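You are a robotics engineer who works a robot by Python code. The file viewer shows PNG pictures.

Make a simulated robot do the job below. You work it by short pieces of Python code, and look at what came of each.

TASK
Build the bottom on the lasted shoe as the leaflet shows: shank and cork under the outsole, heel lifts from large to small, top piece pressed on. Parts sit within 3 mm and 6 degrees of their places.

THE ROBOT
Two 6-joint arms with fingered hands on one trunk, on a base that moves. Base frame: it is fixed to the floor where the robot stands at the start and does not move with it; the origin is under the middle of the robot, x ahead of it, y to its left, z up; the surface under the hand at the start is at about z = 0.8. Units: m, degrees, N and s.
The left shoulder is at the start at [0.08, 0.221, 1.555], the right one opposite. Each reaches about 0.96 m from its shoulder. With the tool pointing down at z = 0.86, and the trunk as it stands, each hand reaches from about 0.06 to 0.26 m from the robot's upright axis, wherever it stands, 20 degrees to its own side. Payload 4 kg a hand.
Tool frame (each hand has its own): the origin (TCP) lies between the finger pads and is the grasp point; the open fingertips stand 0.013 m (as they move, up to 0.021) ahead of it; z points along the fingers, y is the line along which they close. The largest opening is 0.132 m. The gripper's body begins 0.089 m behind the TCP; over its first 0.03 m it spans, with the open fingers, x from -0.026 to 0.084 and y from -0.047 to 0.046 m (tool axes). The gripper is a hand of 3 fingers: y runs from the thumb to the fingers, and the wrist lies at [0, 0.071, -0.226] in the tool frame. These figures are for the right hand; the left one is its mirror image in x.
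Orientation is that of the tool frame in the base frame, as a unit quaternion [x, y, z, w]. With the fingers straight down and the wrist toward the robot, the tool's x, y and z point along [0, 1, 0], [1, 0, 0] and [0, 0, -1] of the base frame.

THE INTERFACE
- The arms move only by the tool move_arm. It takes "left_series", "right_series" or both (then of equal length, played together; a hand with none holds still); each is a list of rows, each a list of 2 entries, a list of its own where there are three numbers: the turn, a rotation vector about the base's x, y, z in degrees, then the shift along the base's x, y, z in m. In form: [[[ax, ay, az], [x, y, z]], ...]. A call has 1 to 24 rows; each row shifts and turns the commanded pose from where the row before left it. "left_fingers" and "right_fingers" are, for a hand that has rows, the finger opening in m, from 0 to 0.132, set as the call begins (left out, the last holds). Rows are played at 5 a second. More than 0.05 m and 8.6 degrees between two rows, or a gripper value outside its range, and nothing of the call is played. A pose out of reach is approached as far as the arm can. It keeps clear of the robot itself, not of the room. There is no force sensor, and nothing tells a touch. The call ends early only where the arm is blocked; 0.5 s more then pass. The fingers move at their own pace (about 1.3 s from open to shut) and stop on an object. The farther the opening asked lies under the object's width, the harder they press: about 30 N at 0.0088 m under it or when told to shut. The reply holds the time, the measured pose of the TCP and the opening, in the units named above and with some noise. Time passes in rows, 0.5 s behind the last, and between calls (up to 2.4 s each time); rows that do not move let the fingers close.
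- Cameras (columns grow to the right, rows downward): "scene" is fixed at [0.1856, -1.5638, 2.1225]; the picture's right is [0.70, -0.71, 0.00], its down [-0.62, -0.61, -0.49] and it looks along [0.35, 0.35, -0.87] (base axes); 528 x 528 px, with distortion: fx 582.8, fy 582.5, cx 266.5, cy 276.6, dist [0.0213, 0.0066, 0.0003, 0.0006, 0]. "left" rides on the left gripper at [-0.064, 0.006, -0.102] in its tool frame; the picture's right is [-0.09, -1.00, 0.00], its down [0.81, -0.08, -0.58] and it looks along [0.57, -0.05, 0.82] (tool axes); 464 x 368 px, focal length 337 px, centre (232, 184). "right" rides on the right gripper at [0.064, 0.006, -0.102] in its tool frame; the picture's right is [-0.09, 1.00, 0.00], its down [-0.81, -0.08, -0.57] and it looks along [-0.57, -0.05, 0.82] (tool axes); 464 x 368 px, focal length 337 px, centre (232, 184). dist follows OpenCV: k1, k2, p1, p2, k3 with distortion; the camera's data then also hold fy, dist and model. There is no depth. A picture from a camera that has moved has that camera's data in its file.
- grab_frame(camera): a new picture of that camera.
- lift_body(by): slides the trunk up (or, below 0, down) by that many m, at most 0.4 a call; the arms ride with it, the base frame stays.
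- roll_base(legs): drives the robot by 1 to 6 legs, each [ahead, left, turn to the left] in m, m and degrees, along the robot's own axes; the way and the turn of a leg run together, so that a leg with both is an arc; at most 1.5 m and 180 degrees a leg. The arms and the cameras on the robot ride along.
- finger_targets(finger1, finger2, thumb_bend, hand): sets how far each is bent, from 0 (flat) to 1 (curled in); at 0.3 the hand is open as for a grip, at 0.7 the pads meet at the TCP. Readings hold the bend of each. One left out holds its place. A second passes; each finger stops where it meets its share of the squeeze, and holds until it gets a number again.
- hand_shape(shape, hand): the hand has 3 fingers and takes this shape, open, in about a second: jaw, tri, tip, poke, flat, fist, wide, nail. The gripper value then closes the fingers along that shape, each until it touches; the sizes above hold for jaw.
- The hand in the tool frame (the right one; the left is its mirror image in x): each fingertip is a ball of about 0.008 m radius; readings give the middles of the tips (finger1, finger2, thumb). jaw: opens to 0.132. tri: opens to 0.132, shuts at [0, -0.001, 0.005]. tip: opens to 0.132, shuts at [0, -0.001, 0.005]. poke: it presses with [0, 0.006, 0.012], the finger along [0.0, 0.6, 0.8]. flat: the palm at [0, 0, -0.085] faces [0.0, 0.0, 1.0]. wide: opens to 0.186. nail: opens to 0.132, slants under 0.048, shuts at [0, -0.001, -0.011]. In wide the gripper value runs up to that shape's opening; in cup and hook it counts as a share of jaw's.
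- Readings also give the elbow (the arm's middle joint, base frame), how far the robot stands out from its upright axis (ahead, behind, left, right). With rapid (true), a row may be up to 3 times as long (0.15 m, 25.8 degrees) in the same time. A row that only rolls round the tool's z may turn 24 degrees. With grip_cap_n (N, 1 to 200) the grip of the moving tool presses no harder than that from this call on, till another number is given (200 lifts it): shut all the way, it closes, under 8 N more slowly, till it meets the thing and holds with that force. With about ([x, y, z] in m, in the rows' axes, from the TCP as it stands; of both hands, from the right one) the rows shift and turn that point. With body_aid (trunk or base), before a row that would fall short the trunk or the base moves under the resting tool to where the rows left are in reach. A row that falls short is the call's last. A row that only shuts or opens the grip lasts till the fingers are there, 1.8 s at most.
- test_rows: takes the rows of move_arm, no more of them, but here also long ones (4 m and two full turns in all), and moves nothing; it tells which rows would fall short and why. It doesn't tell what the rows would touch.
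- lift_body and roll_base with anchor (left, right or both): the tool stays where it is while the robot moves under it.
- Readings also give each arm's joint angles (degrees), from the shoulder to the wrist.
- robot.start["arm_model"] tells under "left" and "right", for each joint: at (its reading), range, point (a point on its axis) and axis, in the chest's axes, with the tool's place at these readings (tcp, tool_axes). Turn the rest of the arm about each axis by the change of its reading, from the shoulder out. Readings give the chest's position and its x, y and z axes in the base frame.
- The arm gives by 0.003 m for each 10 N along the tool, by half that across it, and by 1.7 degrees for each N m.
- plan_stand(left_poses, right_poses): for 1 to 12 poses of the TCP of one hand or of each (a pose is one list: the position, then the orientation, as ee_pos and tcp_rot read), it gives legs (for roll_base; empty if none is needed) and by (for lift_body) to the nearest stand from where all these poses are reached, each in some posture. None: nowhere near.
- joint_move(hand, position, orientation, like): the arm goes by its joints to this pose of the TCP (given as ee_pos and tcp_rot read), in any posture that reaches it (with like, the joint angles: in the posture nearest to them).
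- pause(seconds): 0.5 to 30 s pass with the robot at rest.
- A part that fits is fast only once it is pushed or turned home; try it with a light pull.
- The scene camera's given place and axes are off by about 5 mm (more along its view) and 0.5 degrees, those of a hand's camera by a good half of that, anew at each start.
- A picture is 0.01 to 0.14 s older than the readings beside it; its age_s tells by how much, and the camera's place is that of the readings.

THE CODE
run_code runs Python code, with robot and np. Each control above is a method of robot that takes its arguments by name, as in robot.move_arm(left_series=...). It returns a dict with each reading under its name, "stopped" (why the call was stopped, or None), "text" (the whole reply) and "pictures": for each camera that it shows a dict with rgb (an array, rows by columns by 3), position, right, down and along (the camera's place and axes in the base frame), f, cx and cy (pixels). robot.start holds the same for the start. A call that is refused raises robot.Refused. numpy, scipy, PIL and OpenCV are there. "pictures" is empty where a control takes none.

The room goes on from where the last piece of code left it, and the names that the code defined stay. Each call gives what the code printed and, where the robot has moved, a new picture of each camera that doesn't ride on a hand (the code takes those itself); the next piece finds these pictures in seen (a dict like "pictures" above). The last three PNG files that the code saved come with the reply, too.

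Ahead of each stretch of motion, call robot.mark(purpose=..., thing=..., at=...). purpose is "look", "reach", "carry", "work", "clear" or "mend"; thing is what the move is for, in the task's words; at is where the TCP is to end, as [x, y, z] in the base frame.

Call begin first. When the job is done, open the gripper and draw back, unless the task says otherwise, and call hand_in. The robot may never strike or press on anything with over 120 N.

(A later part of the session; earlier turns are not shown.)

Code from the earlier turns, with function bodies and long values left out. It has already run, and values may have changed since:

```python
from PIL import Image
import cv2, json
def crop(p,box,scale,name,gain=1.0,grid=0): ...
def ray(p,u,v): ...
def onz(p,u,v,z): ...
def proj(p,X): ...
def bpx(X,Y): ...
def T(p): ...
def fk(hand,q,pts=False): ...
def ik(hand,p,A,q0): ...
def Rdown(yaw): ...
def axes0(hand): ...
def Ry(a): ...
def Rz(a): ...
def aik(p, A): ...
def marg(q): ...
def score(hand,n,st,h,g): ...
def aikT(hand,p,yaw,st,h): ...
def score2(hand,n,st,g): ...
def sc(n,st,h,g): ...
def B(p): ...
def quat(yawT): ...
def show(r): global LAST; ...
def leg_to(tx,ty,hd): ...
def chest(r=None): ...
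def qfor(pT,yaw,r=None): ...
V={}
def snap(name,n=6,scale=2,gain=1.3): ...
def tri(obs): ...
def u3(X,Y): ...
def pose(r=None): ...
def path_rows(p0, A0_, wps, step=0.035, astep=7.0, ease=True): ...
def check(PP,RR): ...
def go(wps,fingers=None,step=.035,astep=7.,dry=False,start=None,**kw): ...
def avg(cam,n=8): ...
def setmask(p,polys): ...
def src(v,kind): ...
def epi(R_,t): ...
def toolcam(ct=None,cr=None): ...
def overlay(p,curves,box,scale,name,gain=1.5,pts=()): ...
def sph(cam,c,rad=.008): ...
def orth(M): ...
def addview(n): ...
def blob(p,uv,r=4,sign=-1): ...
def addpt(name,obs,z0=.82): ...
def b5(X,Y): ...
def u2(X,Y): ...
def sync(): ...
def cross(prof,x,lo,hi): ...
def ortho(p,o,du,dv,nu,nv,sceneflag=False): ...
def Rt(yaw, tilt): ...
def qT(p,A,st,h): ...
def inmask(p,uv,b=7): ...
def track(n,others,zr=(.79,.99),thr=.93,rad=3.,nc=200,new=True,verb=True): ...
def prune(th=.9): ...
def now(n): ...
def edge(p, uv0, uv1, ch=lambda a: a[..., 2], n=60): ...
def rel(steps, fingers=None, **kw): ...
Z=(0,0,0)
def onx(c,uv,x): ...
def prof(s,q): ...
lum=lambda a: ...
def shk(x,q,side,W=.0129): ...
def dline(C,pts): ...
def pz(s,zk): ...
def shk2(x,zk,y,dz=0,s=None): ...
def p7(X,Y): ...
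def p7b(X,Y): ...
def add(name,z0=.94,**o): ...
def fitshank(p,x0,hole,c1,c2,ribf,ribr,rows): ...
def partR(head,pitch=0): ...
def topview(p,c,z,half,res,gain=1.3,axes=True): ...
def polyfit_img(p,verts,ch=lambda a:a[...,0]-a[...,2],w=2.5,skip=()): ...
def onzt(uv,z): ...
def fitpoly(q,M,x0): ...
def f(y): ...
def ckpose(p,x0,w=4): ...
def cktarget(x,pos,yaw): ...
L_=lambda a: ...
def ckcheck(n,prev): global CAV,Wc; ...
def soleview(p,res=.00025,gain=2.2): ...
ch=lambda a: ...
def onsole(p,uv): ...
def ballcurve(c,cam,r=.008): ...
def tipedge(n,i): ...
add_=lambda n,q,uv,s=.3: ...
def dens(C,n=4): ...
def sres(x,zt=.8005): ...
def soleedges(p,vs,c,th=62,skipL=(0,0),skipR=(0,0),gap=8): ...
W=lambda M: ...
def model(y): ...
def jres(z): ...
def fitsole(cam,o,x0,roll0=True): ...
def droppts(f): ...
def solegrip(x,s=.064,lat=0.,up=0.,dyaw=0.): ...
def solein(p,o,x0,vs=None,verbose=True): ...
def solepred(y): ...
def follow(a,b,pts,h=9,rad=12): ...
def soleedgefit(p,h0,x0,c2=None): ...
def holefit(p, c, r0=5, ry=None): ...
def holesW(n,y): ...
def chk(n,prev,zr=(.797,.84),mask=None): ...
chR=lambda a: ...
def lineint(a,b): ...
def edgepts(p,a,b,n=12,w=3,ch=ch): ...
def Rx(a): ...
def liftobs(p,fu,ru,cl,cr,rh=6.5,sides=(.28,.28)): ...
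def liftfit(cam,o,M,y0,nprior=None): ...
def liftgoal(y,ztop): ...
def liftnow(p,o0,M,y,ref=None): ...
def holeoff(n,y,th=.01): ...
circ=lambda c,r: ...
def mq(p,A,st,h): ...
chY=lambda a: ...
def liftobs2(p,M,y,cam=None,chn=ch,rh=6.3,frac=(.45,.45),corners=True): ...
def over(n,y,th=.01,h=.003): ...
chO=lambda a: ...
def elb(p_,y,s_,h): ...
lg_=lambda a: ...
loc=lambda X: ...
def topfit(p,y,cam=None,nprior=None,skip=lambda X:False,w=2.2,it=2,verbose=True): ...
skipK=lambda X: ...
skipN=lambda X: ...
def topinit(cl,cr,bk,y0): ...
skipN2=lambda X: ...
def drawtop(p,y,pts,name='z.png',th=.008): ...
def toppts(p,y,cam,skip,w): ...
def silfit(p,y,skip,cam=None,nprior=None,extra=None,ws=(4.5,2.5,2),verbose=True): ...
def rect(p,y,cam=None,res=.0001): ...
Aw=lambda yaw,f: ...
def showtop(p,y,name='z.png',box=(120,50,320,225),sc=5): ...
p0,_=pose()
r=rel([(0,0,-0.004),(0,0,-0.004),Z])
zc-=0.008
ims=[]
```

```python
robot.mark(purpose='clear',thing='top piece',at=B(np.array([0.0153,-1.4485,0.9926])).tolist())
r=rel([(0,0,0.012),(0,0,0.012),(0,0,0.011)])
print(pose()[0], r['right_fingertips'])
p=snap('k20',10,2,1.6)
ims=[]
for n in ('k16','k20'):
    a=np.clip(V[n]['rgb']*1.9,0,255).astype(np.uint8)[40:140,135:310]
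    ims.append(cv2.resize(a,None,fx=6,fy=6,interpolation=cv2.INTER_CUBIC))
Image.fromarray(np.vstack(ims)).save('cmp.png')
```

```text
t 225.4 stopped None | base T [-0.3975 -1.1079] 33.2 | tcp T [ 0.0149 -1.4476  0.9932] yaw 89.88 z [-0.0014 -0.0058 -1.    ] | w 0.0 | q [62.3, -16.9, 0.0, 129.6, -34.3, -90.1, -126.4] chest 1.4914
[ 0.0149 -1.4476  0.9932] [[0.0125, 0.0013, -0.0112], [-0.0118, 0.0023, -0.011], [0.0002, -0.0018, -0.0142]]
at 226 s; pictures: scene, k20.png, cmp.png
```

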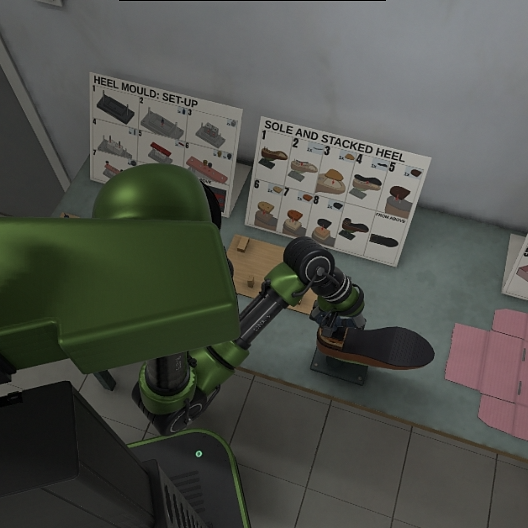

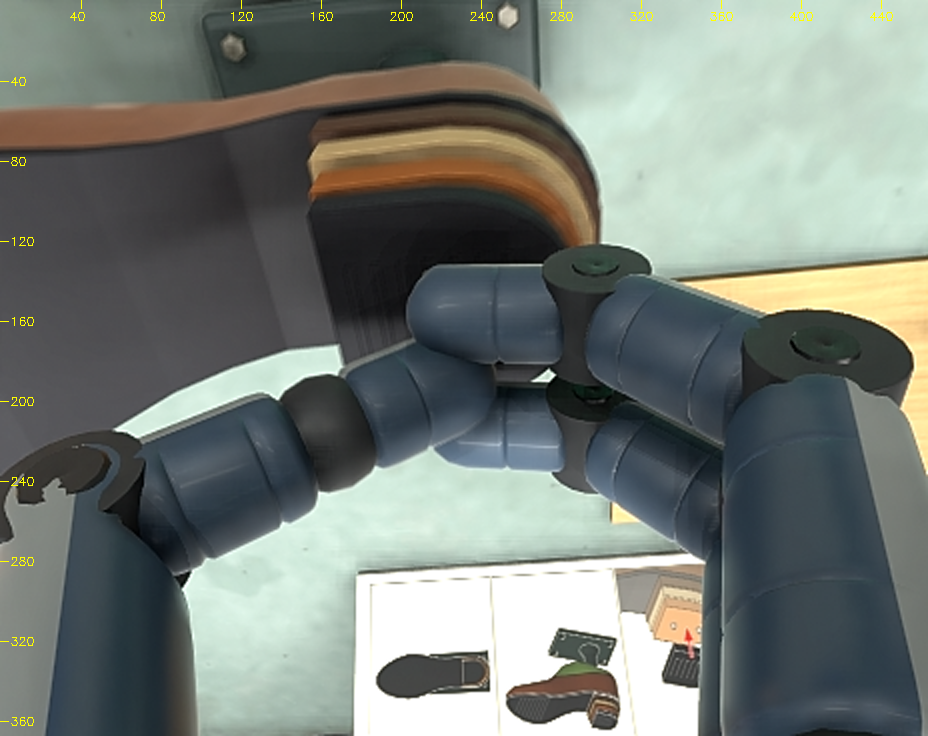

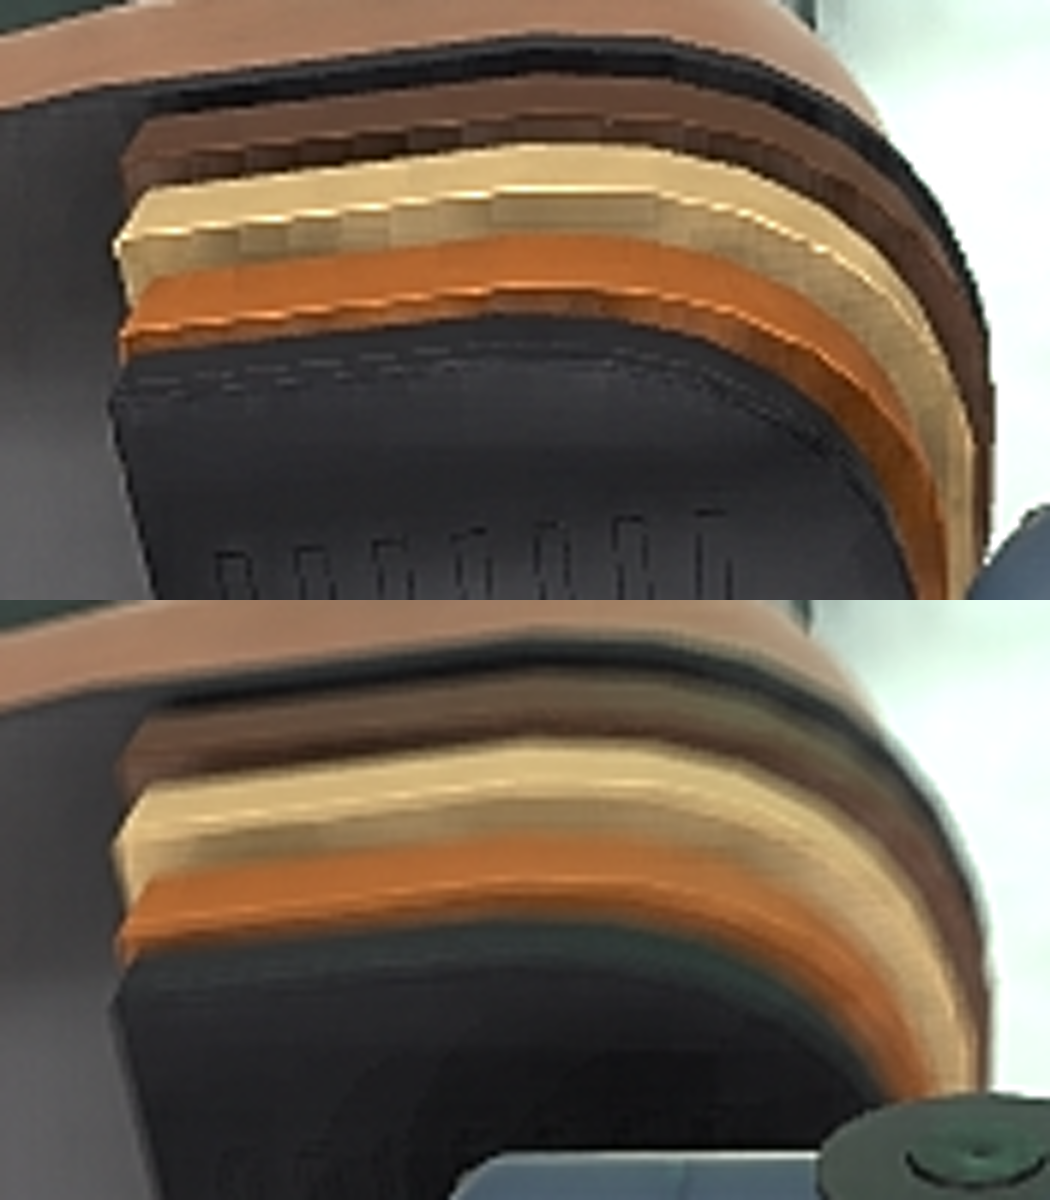

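```python
p=snap('k20',10,2,1.6)
ims=[]
for n in ('k16','k20'):
    a=np.clip(V[n]['rgb']*1.9,0,255).astype(np.uint8)[40:140,135:310]
    ims.append(cv2.resize(a,None,fx=6,fy=6,interpolation=cv2.INTER_CUBIC))
Image.fromarray(np.vstack(ims)).save('cmp.png')
np.set_printoptions(linewidth=220)
for n in ('k16','k20'):
    a=V[n]['rgb'].astype(float)
    print(n,V[n]['position'])
    for x in (170,200,225,250):
        col=a[50:112,x-1:x+2].mean(1)
        rb=col[:,0]-col[:,2]
        # orange->black edge
        i=max(k for k in range(len(rb)-1) if rb[k]>30 and rb[k+1]<=30)
        e=50+i+(rb[i]-30)/(rb[i]-rb[i+1])
        g=col[:,1]
        j=[k for k in range(len(g)-1) if g[k]<70 and g[k+1]>=70 and k>5][0]
        e2_=50+j+(70-g[j])/(g[j+1]-g[j])
        print(x,round(e,2),round(e2_,2),round(e-e2_,2))
```

```text
k16 [-0.0497 -1.4407  1.0945]
170 96.15 69.84 26.31
200 93.38 66.38 26.99
225 90.68 63.56 27.12
250 94.85 65.73 29.12
k20 [-0.0492 -1.4419  1.0942]
170 94.99 68.71 26.28
200 92.13 65.24 26.89
225 90.05 62.53 27.52
250 93.4 64.54 28.86
at 228 s; pictures: k20.png, cmp.png
```

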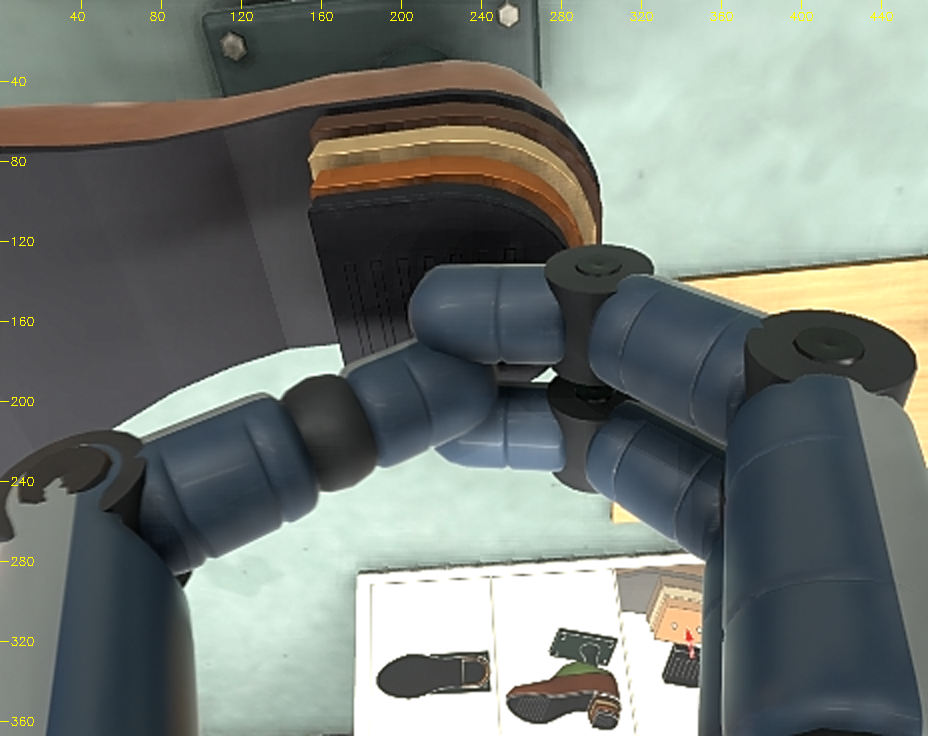

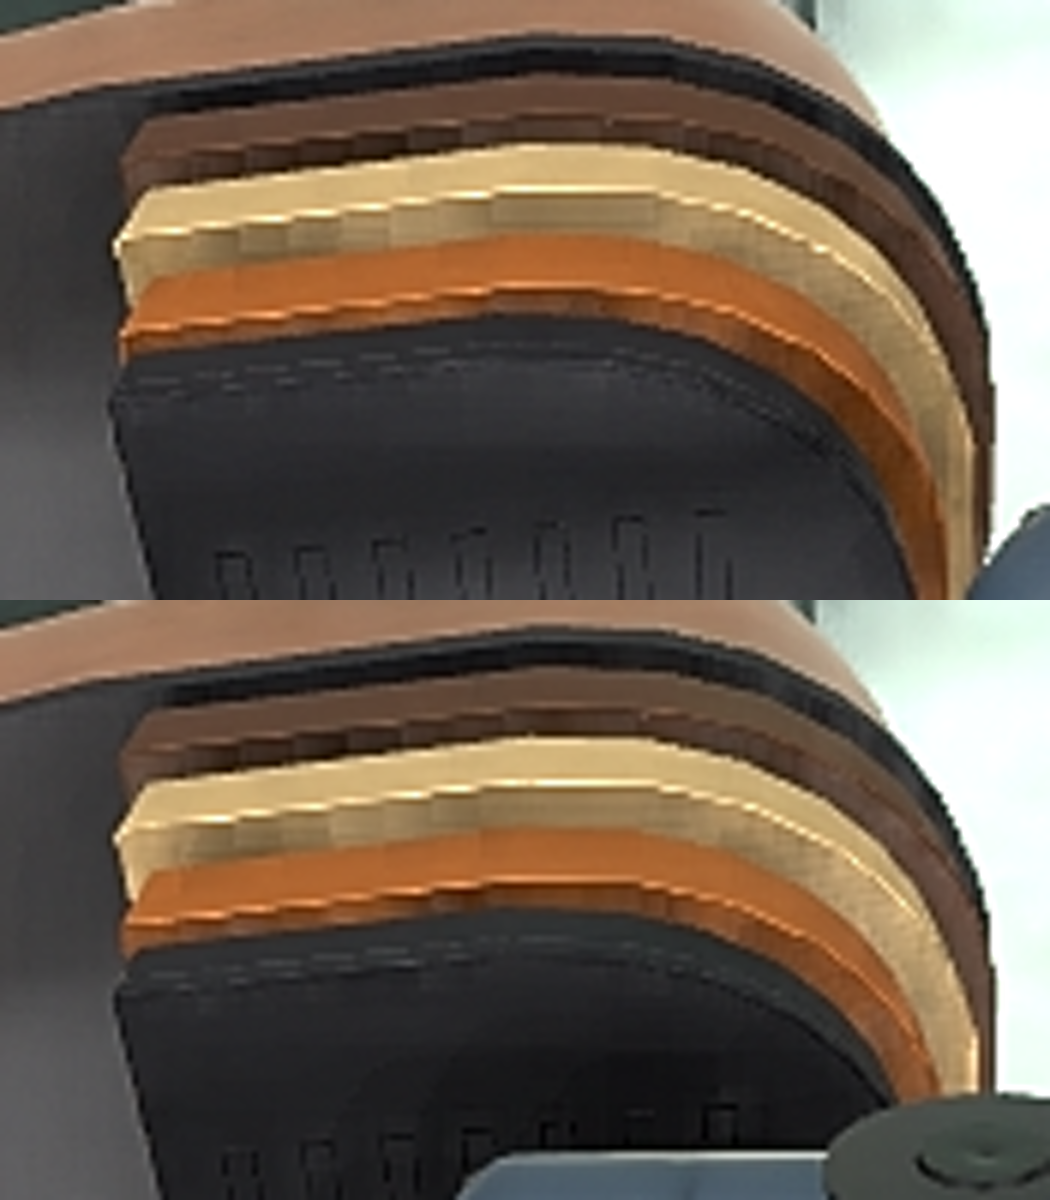

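```python
robot.mark(purpose='reach',thing='top piece',at=B(np.array([0.0153,-1.4486,0.977])).tolist())
r=rel([Z,(0,0,-0.006),(0,0,-0.006),(0,0,-0.0035)],fingers=0.0478)
print(pose()[0], r['right_fingertips'])
p=snap('k21',4,2,1.6); p=snap('k21',6,2,1.6)
```

```text
t 230.3 stopped None | base T [-0.3974 -1.1078] 33.2 | tcp T [ 0.0168 -1.4488  0.9773] yaw 89.88 z [-0.0014 -0.0058 -1.    ] | w 0.0486 | q [62.3, -17.4, 0.0, 127.4, -34.3, -87.9, -124.9] chest 1.4914
[ 0.0168 -1.4488  0.9773] [[0.0118, 0.0312, -0.0092], [-0.012, 0.0327, -0.0097], [-0.0006, -0.033, -0.0121]]
at 230 s; pictures: scene, k21.png
```

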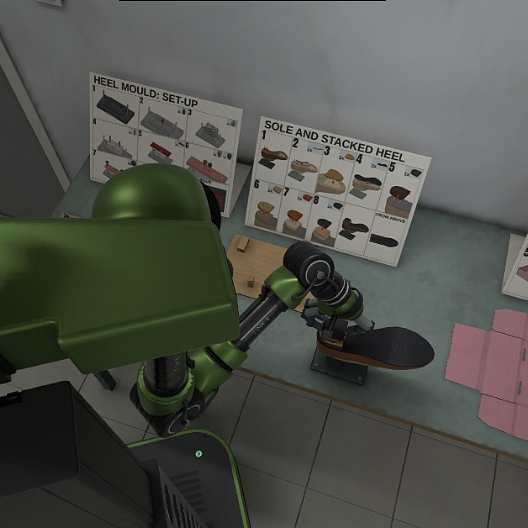

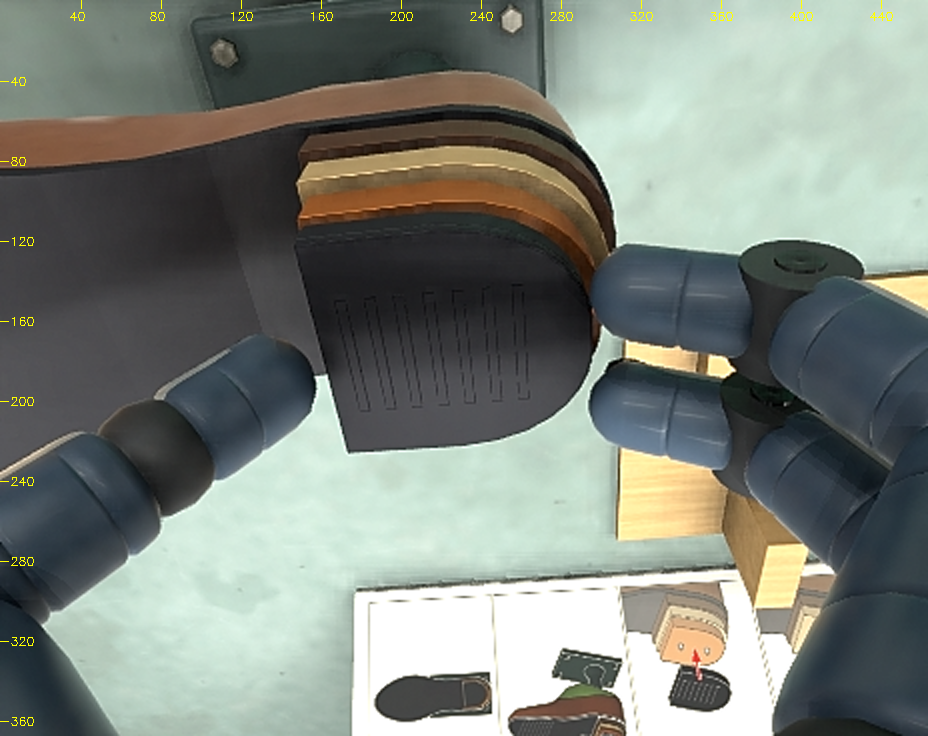

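```python
robot.mark(purpose='work',thing='top piece',at=B(np.array([0.0153,-1.4486,0.978])).tolist())
r=rel([(0,0,-0.002),Z,Z,Z],fingers=0.0,grip_cap_n=5)
print(pose()[0], r['right_fingertips'])
p=snap('k22',4,2,1.6); p=snap('k22',8,2,1.6)
```

```text
t 231.3 stopped None | base T [-0.3974 -1.1078] 33.2 | tcp T [ 0.0159 -1.4492  0.976 ] yaw 89.88 z [-0.0014 -0.0058 -1.    ] | w 0.0415 | q [62.3, -17.5, 0.0, 127.1, -34.3, -87.5, -124.7] chest 1.4914
[ 0.0159 -1.4492  0.976 ] [[0.0125, 0.029, -0.0116], [-0.0119, 0.0289, -0.0113], [0.0001, -0.029, -0.0127]]
at 231 s; pictures: scene, k22.png
```

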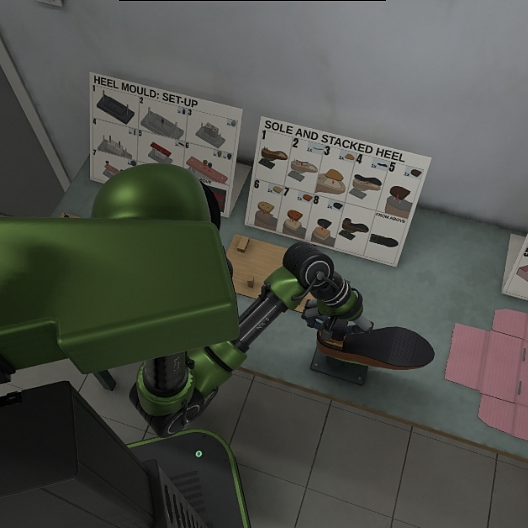

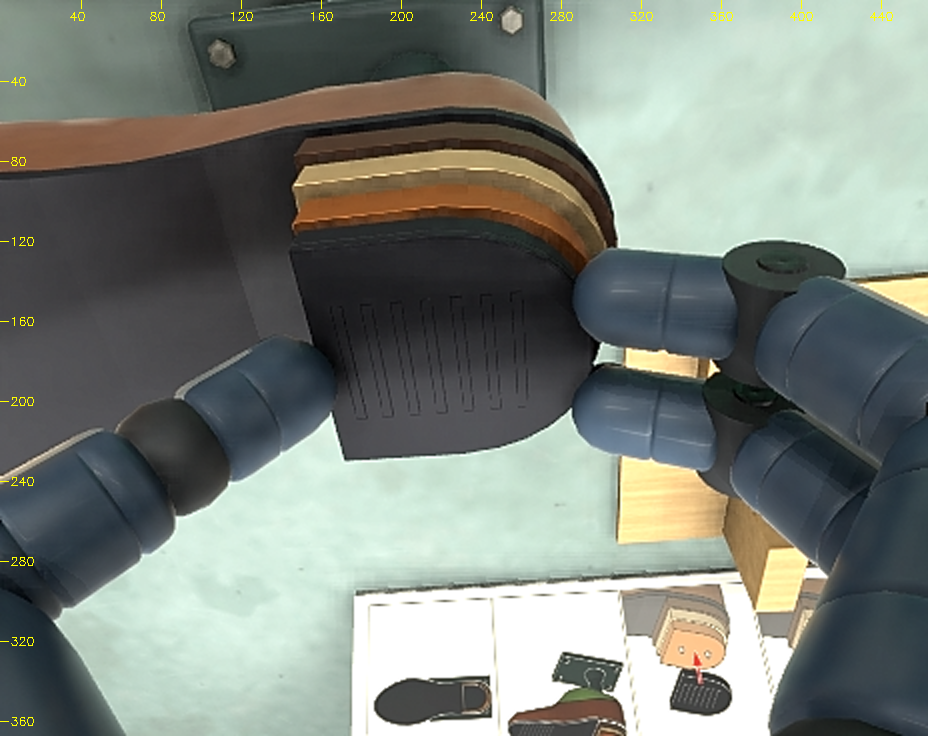

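```python
r=rel([(0,0,0.0015),(0,0,0.0015),Z])
print(pose()[0], r['right_fingertips'])
p=snap('k23',4,2,1.6); p=snap('k23',8,2,1.6)
ims=[]
for n in ('k22','k23'):
    a=np.clip(V[n]['rgb']*1.9,0,255).astype(np.uint8)[45:240,125:330]
    ims.append(cv2.resize(a,None,fx=4,fy=4,interpolation=cv2.INTER_CUBIC))
Image.fromarray(np.hstack(ims)).save('cmp.png')
for n in ('k21','k22','k23'):
    a=V[n]['rgb'].astype(float)
    print(n,V[n]['position'])
    for x in (170,200,225,250):
        col=a[55:130,x-1:x+2].mean(1)
        rb=col[:,0]-col[:,2]
        i=max(k for k in range(len(rb)-1) if rb[k]>30 and rb[k+1]<=30)
        e=55+i+(rb[i]-30)/(rb[i]-rb[i+1])
        g=col[:,1]
        j=[k for k in range(len(g)-1) if g[k]<70 and g[k+1]>=70 and k>5][0]
        e2_=55+j+(70-g[j])/(g[j+1]-g[j])
        col=a[205:245,x-1:x+2].mean(1)[:,1]
        m=[k for k in range(len(col)-1) if col[k]<90 and col[k+1]>=90][0]
        e3=205+m+(90-col[m])/(col[m+1]-col[m])
        print(x,round(e,2),round(e2_,2),round(e-e2_,2),'far edge',round(e3,2))
```

```text
t 232.1 stopped None | base T [-0.3974 -1.1078] 33.2 | tcp T [ 0.0155 -1.448   0.9782] yaw 89.88 z [ 0.0025 -0.0067 -1.    ] | w 0.0394 | q [62.2, -17.5, 0.0, 127.6, -34.4, -87.9, -124.9] chest 1.4914
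[ 0.0155 -1.448   0.9782] [[0.0123, 0.0283, -0.0111], [-0.0114, 0.0279, -0.011], [0.0004, -0.0269, -0.0131]]
k21 [-0.0488 -1.4423  1.0787]
170 109.81 78.97 30.84 far edge 212.45
200 105.54 75.56 29.99 far edge 224.42
225 104.28 72.58 31.7 far edge 222.69
250 107.28 74.48 32.8 far edge 219.09
k22 [-0.0479 -1.4416  1.0765]
170 111.99 80.58 31.4 far edge 222.32
200 109.26 76.88 32.38 far edge 228.35
225 106.57 74.42 32.15 far edge 226.54
250 110.03 76.17 33.85 far edge 222.91
k23 [-0.0498 -1.4402  1.0796]
170 110.31 80.28 30.03 far edge 220.11
200 108.1 76.57 31.53 far edge 225.5
225 106.24 73.9 32.34 far edge 224.28
250 109.19 75.95 33.24 far edge 220.11
at 232 s; pictures: scene, k23.png, cmp.png
```

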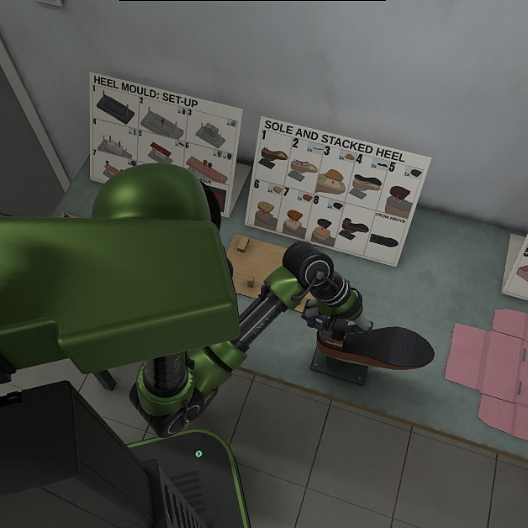

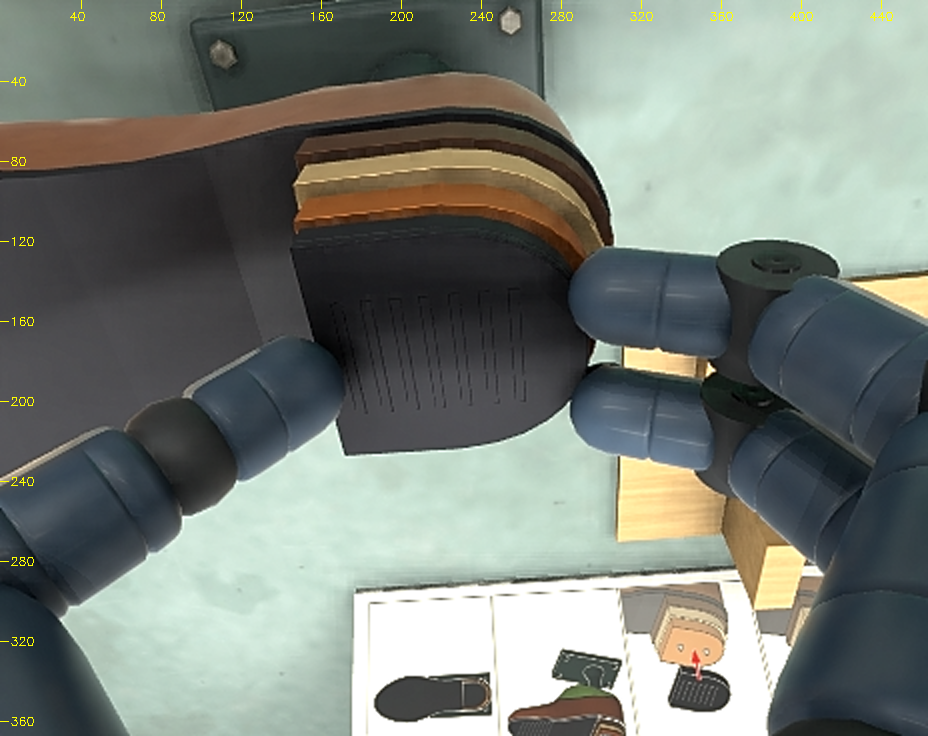

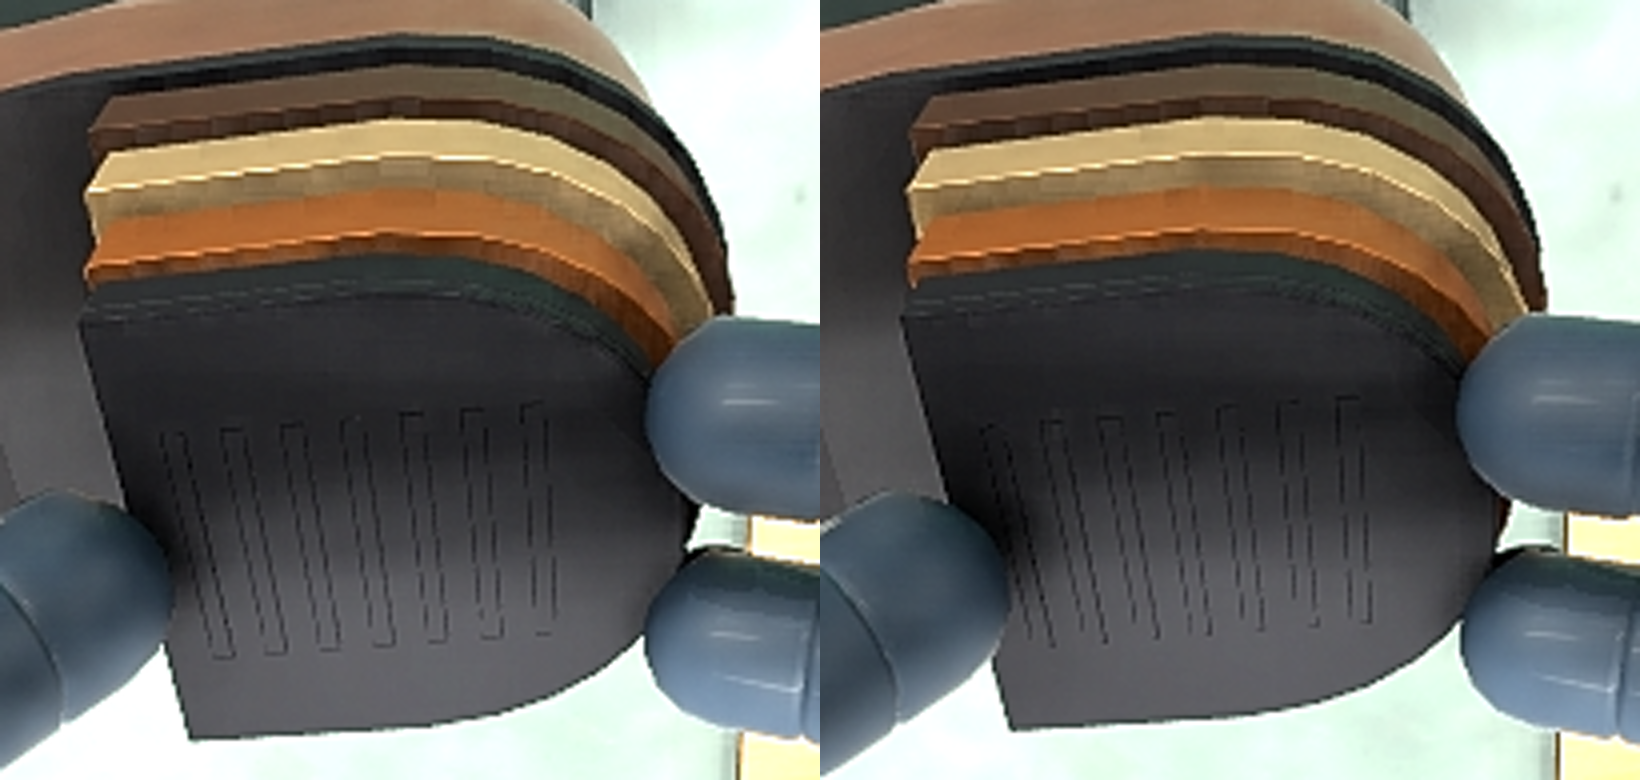

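```python
for n in V:
    if n.startswith('k') and 'r' in V[n]:
        r=V[n]['r']; print(n,r['clock'],r.get('right_shape'),T(r['right_ee_pos']),r['right_grip_width'],r['right_fingertips'])
```

```text
k1 193.6 jaw [ 0.2638 -1.4673  0.8353] 0.0559 [[0.0125, 0.0359, 0.0049], [-0.012, 0.0361, 0.0052], [-0.0001, -0.0375, 0.0037]]
k2 195.6 jaw [ 0.262  -1.4661  0.8141] 0.051 [[0.012, 0.034, 0.0045], [-0.0121, 0.0343, 0.0054], [0.0002, -0.0354, 0.0049]]
k3 196.9 jaw [ 0.262  -1.4661  0.8134] 0.044 [[0.0131, 0.0288, 0.0048], [-0.0107, 0.0296, 0.005], [0.0, -0.0303, 0.004]]
k4 198.1 jaw [ 0.2617 -1.466   0.8257] 0.0383 [[0.0124, 0.0262, 0.0051], [-0.0119, 0.0249, 0.0053], [0.0004, -0.0281, 0.0033]]
k5 202.7 nail [ 0.2603 -1.4654  0.8144] 0.047 [[0.0113, 0.0323, -0.0117], [-0.0117, 0.0324, -0.0115], [-0.0004, -0.0323, -0.0121]]
k6 203.9 nail [ 0.2628 -1.4655  0.798 ] 0.0475 [[0.0113, 0.0323, -0.0117], [-0.0117, 0.0324, -0.0115], [-0.0007, -0.0326, -0.0118]]
k7 206.0 nail [ 0.2607 -1.467   0.799 ] 0.0427 [[0.0119, 0.0282, -0.0109], [-0.0121, 0.0282, -0.0111], [0.0007, -0.0303, -0.013]]
k8 207.1 nail [ 0.263  -1.4646  0.8135] 0.0371 [[0.0116, 0.026, -0.0111], [-0.0114, 0.026, -0.0116], [0.0001, -0.0268, -0.0133]]
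k9 208.1 nail [ 0.2623 -1.4669  0.8037] 0.037 [[0.0116, 0.026, -0.0111], [-0.0114, 0.026, -0.0116], [0.0001, -0.0268, -0.0133]]
k10 209.5 nail [ 0.2356 -1.4658  0.8311] 0.0369 [[0.0116, 0.026, -0.0111], [-0.0114, 0.026, -0.0116], [0.0001, -0.0268, -0.0133]]
k11 213.1 nail [ 0.0417 -1.4461  0.9938] 0.0369 [[0.0116, 0.026, -0.0111], [-0.0114, 0.026, -0.0116], [0.0001, -0.0268, -0.0133]]
k12 214.4 nail [ 0.0169 -1.4464  0.9828] 0.0369 [[0.0116, 0.026, -0.0111], [-0.0114, 0.026, -0.0116], [0.0001, -0.0268, -0.0133]]
k13 215.7 nail [ 0.0163 -1.4464  0.9796] 0.0369 [[0.0116, 0.026, -0.0111], [-0.0114, 0.026, -0.0116], [0.0001, -0.0268, -0.0133]]
k14 216.6 nail [ 0.0163 -1.4473  0.9783] 0.0369 [[0.0116, 0.026, -0.0111], [-0.0114, 0.026, -0.0116], [0.0001, -0.0268, -0.0133]]
k15 219.0 nail [ 0.0154 -1.4484  0.9926] 0.0468 [[0.0116, 0.0325, -0.0107], [-0.0128, 0.0313, -0.0109], [-0.0004, -0.032, -0.0116]]
k16 219.0 nail [ 0.0154 -1.4484  0.9926] 0.0468 [[0.0116, 0.0325, -0.0107], [-0.0128, 0.0313, -0.0109], [-0.0004, -0.032, -0.0116]]
k17 222.2 nail [ 0.016  -1.4477  0.9782] 0.0 [[0.0113, 0.002, -0.0131], [-0.0125, 0.0022, -0.0127], [0.0002, -0.0007, -0.015]]
k18 223.3 nail [ 0.0149 -1.4469  0.976 ] 0.0 [[0.0116, 0.0007, -0.0149], [-0.0114, 0.0013, -0.015], [0.0002, -0.0001, -0.0166]]
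k19 224.2 nail [ 0.016  -1.4449  0.9741] 0.0 [[0.0123, -0.0001, -0.0162], [-0.012, -0.0002, -0.0175], [0.0001, 0.0028, -0.0191]]
k20 225.4 nail [ 0.0149 -1.4476  0.9932] 0.0 [[0.0125, 0.0013, -0.0112], [-0.0118, 0.0023, -0.011], [0.0002, -0.0018, -0.0142]]
k21 230.3 nail [ 0.0168 -1.4488  0.9773] 0.0486 [[0.0118, 0.0312, -0.0092], [-0.012, 0.0327, -0.0097], [-0.0006, -0.033, -0.0121]]
k22 231.3 nail [ 0.0159 -1.4492  0.976 ] 0.0415 [[0.0125, 0.029, -0.0116], [-0.0119, 0.0289, -0.0113], [0.0001, -0.029, -0.0127]]
k23 232.1 nail [ 0.0155 -1.448   0.9782] 0.0394 [[0.0123, 0.0283, -0.0111], [-0.0114, 0.0279, -0.011], [0.0004, -0.0269, -0.0131]]
at 232 s; pictures: none, as the robot has not moved
```

```python
r=rel([(0,0,0.0015),(0,0,0.0015),(0,0,0.001),Z],grip_cap_n=6)
print(pose()[0], r['right_fingertips'])
p=snap('k24',4,2,1.6); p=snap('k24',8,2,1.6)
ims=[]
for n in ('k23','k24'):
    a=np.clip(V[n]['rgb']*1.9,0,255).astype(np.uint8)[45:240,125:330]
    ims.append(cv2.resize(a,None,fx=4,fy=4,interpolation=cv2.INTER_CUBIC))
Image.fromarray(np.hstack(ims)).save('cmp.png')
def edges(n):
    a=V[n]['rgb'].astype(float)
    print(n,V[n]['position'])
    for x in (170,200,225,250):
        try:
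            col=a[55:130,x-1:x+2].mean(1)
            rb=col[:,0]-col[:,2]
            i=max(k for k in range(len(rb)-1) if rb[k]>30 and rb[k+1]<=30)
            e=55+i+(rb[i]-30)/(rb[i]-rb[i+1])
            g=col[:,1]
            j=[k for k in range(len(g)-1) if g[k]<70 and g[k+1]>=70 and k>5][0]
            e2_=55+j+(70-g[j])/(g[j+1]-g[j])
            col=a[200:245,x-1:x+2].mean(1)[:,1]
            m=[k for k in range(len(col)-1) if col[k]<90 and col[k+1]>=90][0]
            e3=200+m+(90-col[m])/(col[m+1]-col[m])
            print(x,round(e,2),round(e2_,2),round(e-e2_,2),'far edge',round(e3,2))
        except Exception as ex: print(x,'n/a')
edges('k24')
```

```text
t 233.5 stopped None | base T [-0.3974 -1.1078] 33.2 | tcp T [ 0.0157 -1.447   0.9815] yaw 89.88 z [-0.0014 -0.0058 -1.    ] | w 0.0356 | q [62.1, -17.4, 0.0, 128.0, -34.4, -88.4, -125.1] chest 1.4914
[ 0.0157 -1.447   0.9815] [[0.0115, 0.0274, -0.0099], [-0.0123, 0.0267, -0.0095], [-0.0006, -0.0268, -0.0116]]
k24 [-0.0488 -1.4413  1.0822]
170 105.8 77.56 28.24 far edge 217.43
200 104.08 73.8 30.28 far edge 220.37
225 102.74 71.63 31.11 far edge 218.47
250 106.31 74.2 32.11 far edge 213.92
at 234 s; pictures: scene, k24.png, cmp.png
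```

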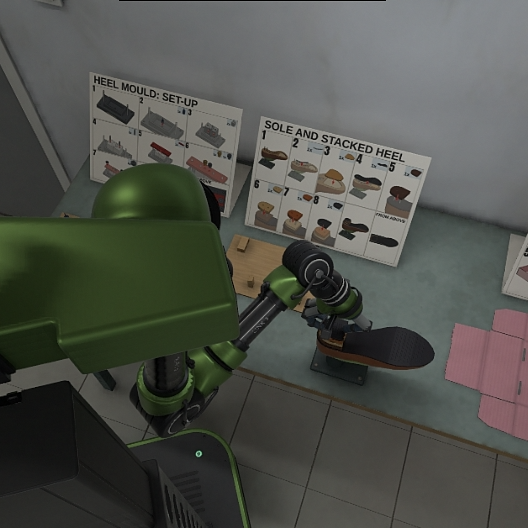

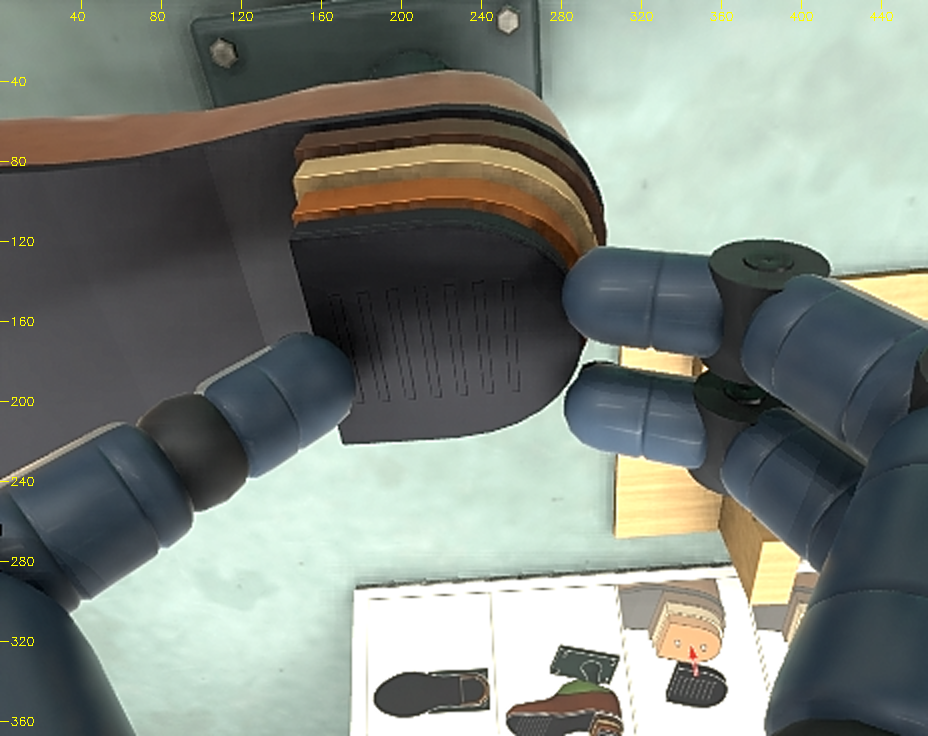

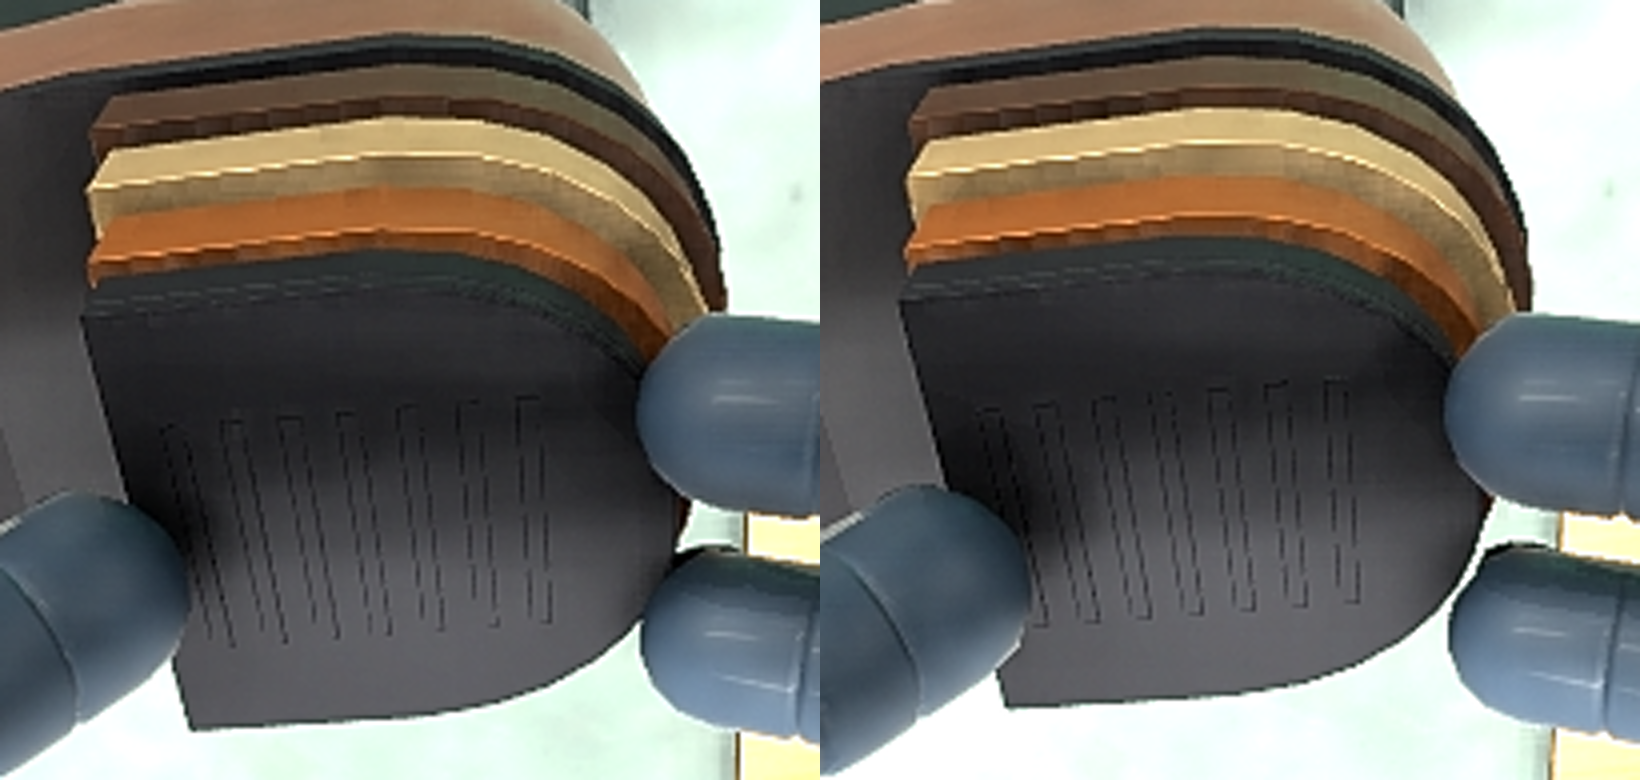

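```python
st=(np.array([0.0155,-1.448,1.000]),Rdown(90))
for tgt in ([0.05,-1.36,1.10],[0.04,-1.40,1.11],[0.02,-1.448,1.12]):
    rows,PP=go([(np.array([0.017,-1.445,1.03]),90),(np.array(tgt),90)],dry=True,start=st)
    t=robot.test_rows(right_series=[[[0,0,0],[0,0,0.018]]]+rows)
    print(tgt,t['text'][:400] if isinstance(t,dict) else t)
```

```text
6 rows; margins [17, 14, 11, 9, 5, 0, -3]
[0.05, -1.36, 1.1] right hand would fall short: row 7 (row 7: joint 5 at its end (1 is at the shoulder); short by 0.015 m and 0.0 degrees; the last pose is in reach with the trunk moved by 0.05 m; with body_aid the robot looks for a place from which the rows are in reach)
right fingertips at the last pose, as now bent (base frame): [[0.619, -1.181, 1.11], [0.641, -1.171, 1.11], [0.653, -1.224, 1.112]]
5 rows; margins [17, 14, 11, 8, 3, 0]
[0.04, -1.4, 1.11] every row is in reach
right fingertips at the last pose, as now bent (base frame): [[0.628, -1.222, 1.12], [0.649, -1.211, 1.12], [0.662, -1.264, 1.122]]
5 rows; margins [17, 14, 11, 8, 5, 3]
[0.02, -1.448, 1.12] every row is in reach
right fingertips at the last pose, as now bent (base frame): [[0.631, -1.274, 1.13], [0.652, -1.263, 1.13], [0.665, -1.316, 1.132]]
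at 234 s; pictures: scene
```

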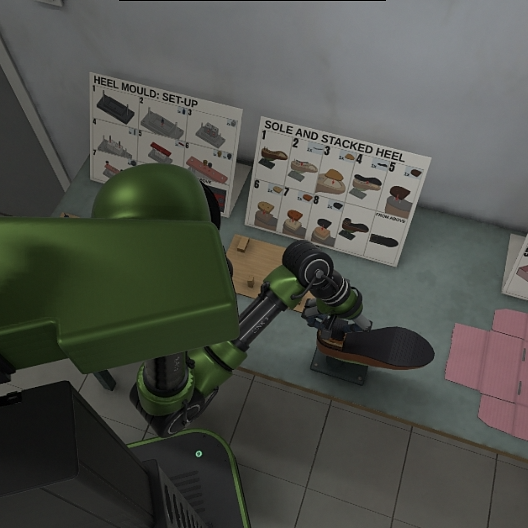

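```python
robot.mark(purpose='clear',thing='top piece',at=B(np.array([0.04,-1.445,1.10])).tolist())
r=rel([Z,(0,0,0.005),(0,0,0.0056)],fingers=0.0475)
p=snap('k25',4,2,1.6); p=snap('k25',10,2,1.6)
ims=[]
for n in ('k16','k25'):
    a=np.clip(V[n]['rgb']*1.9,0,255).astype(np.uint8)[35:215,135:320]
    ims.append(cv2.resize(a,None,fx=4,fy=4,interpolation=cv2.INTER_CUBIC))
Image.fromarray(np.hstack(ims)).save('cmp.png')
for n in ('k16','k25'):
    a=V[n]['rgb'].astype(float); print(n,V[n]['position'])
    for x in (185,200,225,250):
        col=a[50:112,x-1:x+2].mean(1); rb=col[:,0]-col[:,2]
        i=max(k for k in range(len(rb)-1) if rb[k]>30 and rb[k+1]<=30); e=50+i+(rb[i]-30)/(rb[i]-rb[i+1])
        g=col[:,1]; j=[k for k in range(len(g)-1) if g[k]<70 and g[k+1]>=70 and k>5][0]; e2_=50+j+(70-g[j])/(g[j+1]-g[j])
        col=a[185:225,x-1:x+2].mean(1)[:,1]; m=[k for k in range(len(col)-1) if col[k]<90 and col[k+1]>=90][0]; e3=185+m+(90-col[m])/(col[m+1]-col[m])
        print(x,'near edge-tan',round(e-e2_,2),'far edge-tan',round(e3-e2_,2))
```

```text
t 235.2 stopped None | base T [-0.3974 -1.1078] 33.2 | tcp T [ 0.0157 -1.448   0.9932] yaw 89.88 z [-0.0014 -0.0058 -1.    ] | w 0.0476 | q [62.2, -16.7, 0.0, 129.4, -34.3, -90.2, -126.4] chest 1.4914
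k16 [-0.0497 -1.4407  1.0945]
185 near edge-tan 26.27 far edge-tan 135.31
200 near edge-tan 26.99 far edge-tan 136.1
225 near edge-tan 27.12 far edge-tan 137.57
250 near edge-tan 29.12 far edge-tan 130.61
k25 [-0.0487 -1.4409  1.0938]
185 near edge-tan 26.76 far edge-tan 136.68
200 near edge-tan 26.42 far edge-tan 137.34
225 near edge-tan 26.92 far edge-tan 138.78
250 near edge-tan 28.63 far edge-tan 132.11
at 235 s; pictures: scene, k25.png, cmp.png
```

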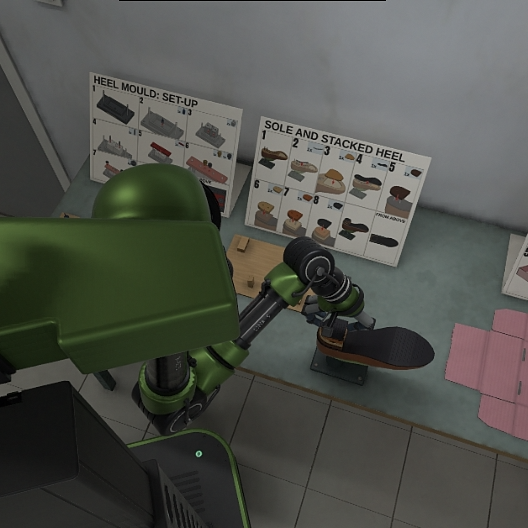

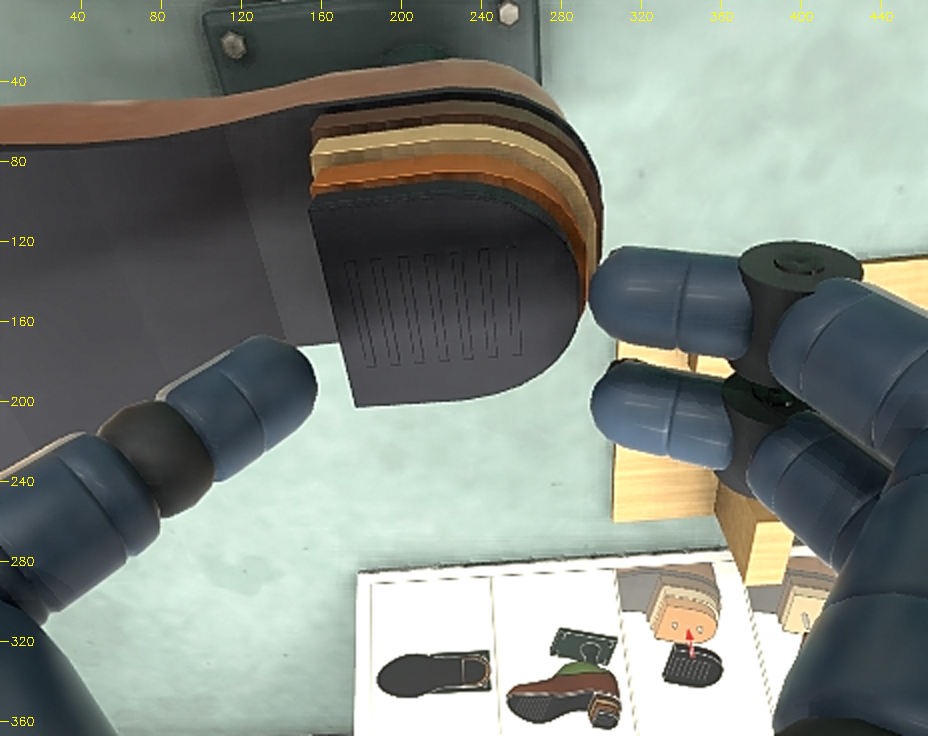

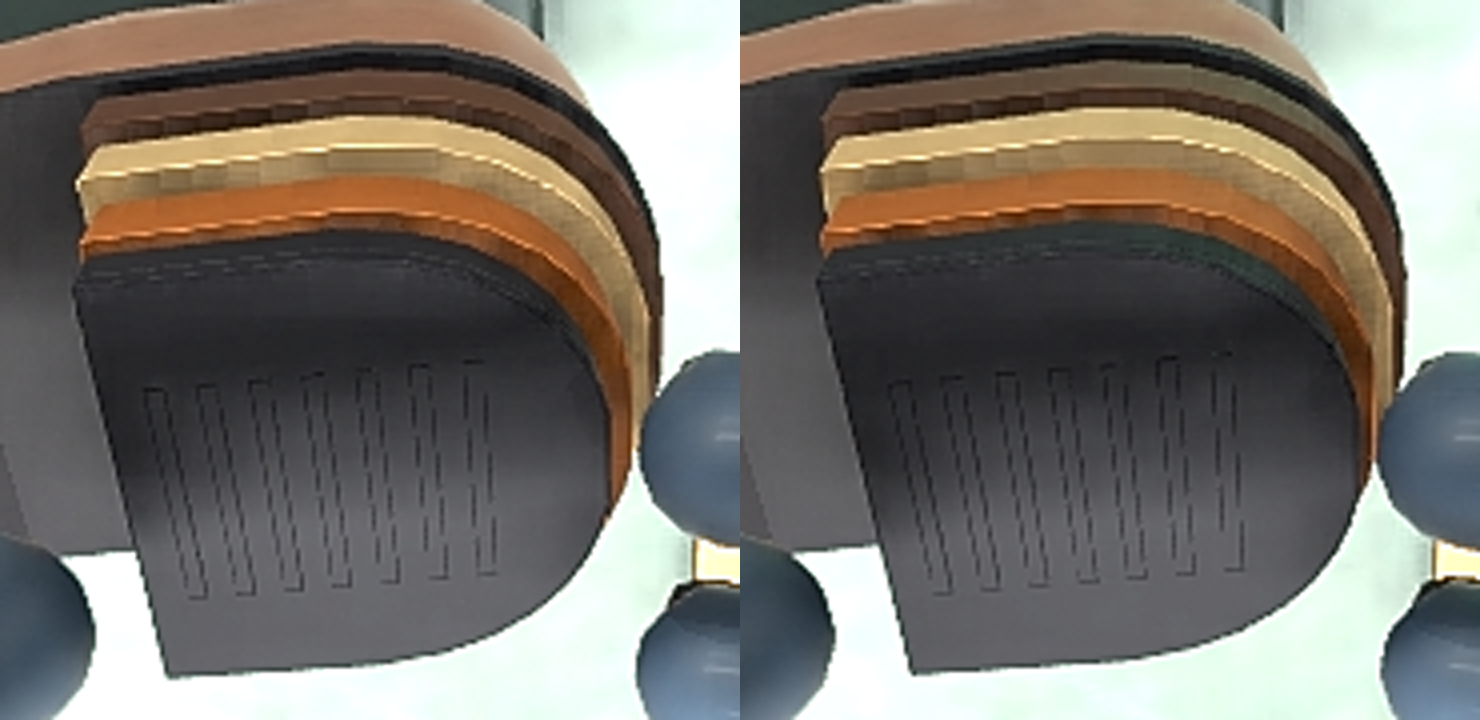

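```python
r=rel([(0.001,0,0.022),(0.005,0,0.030),(0.009,0.001,0.030),(0.010,0.002,0.025)],fingers=0.132,grip_cap_n=200)
p=snap('k26',4,2,1.5); p=snap('k26',10,2,1.5)
s=avg('scene',10)
Image.fromarray(np.clip(s['rgb']*1.5,0,255).astype(np.uint8)[260:420,270:460]).resize((1140,960),Image.BICUBIC).save('sc.png')
print(r['right_grip_width'],r['right_fingertips'])
```

```text
t 236.8 stopped None | base T [-0.3974 -1.1078] 33.2 | tcp T [ 0.0402 -1.4436  1.1   ] yaw 89.88 z [-0.0014 -0.0058 -1.    ] | w 0.1314 | q [59.1, -4.8, 0.0, 139.0, -37.9, -109.1, -137.1] chest 1.4914
0.1314 [[0.0117, 0.0747, 0.0045], [-0.0119, 0.0735, 0.0046], [0.0, -0.0758, 0.0036]]
at 237 s; pictures: scene, k26.png, sc.png
```

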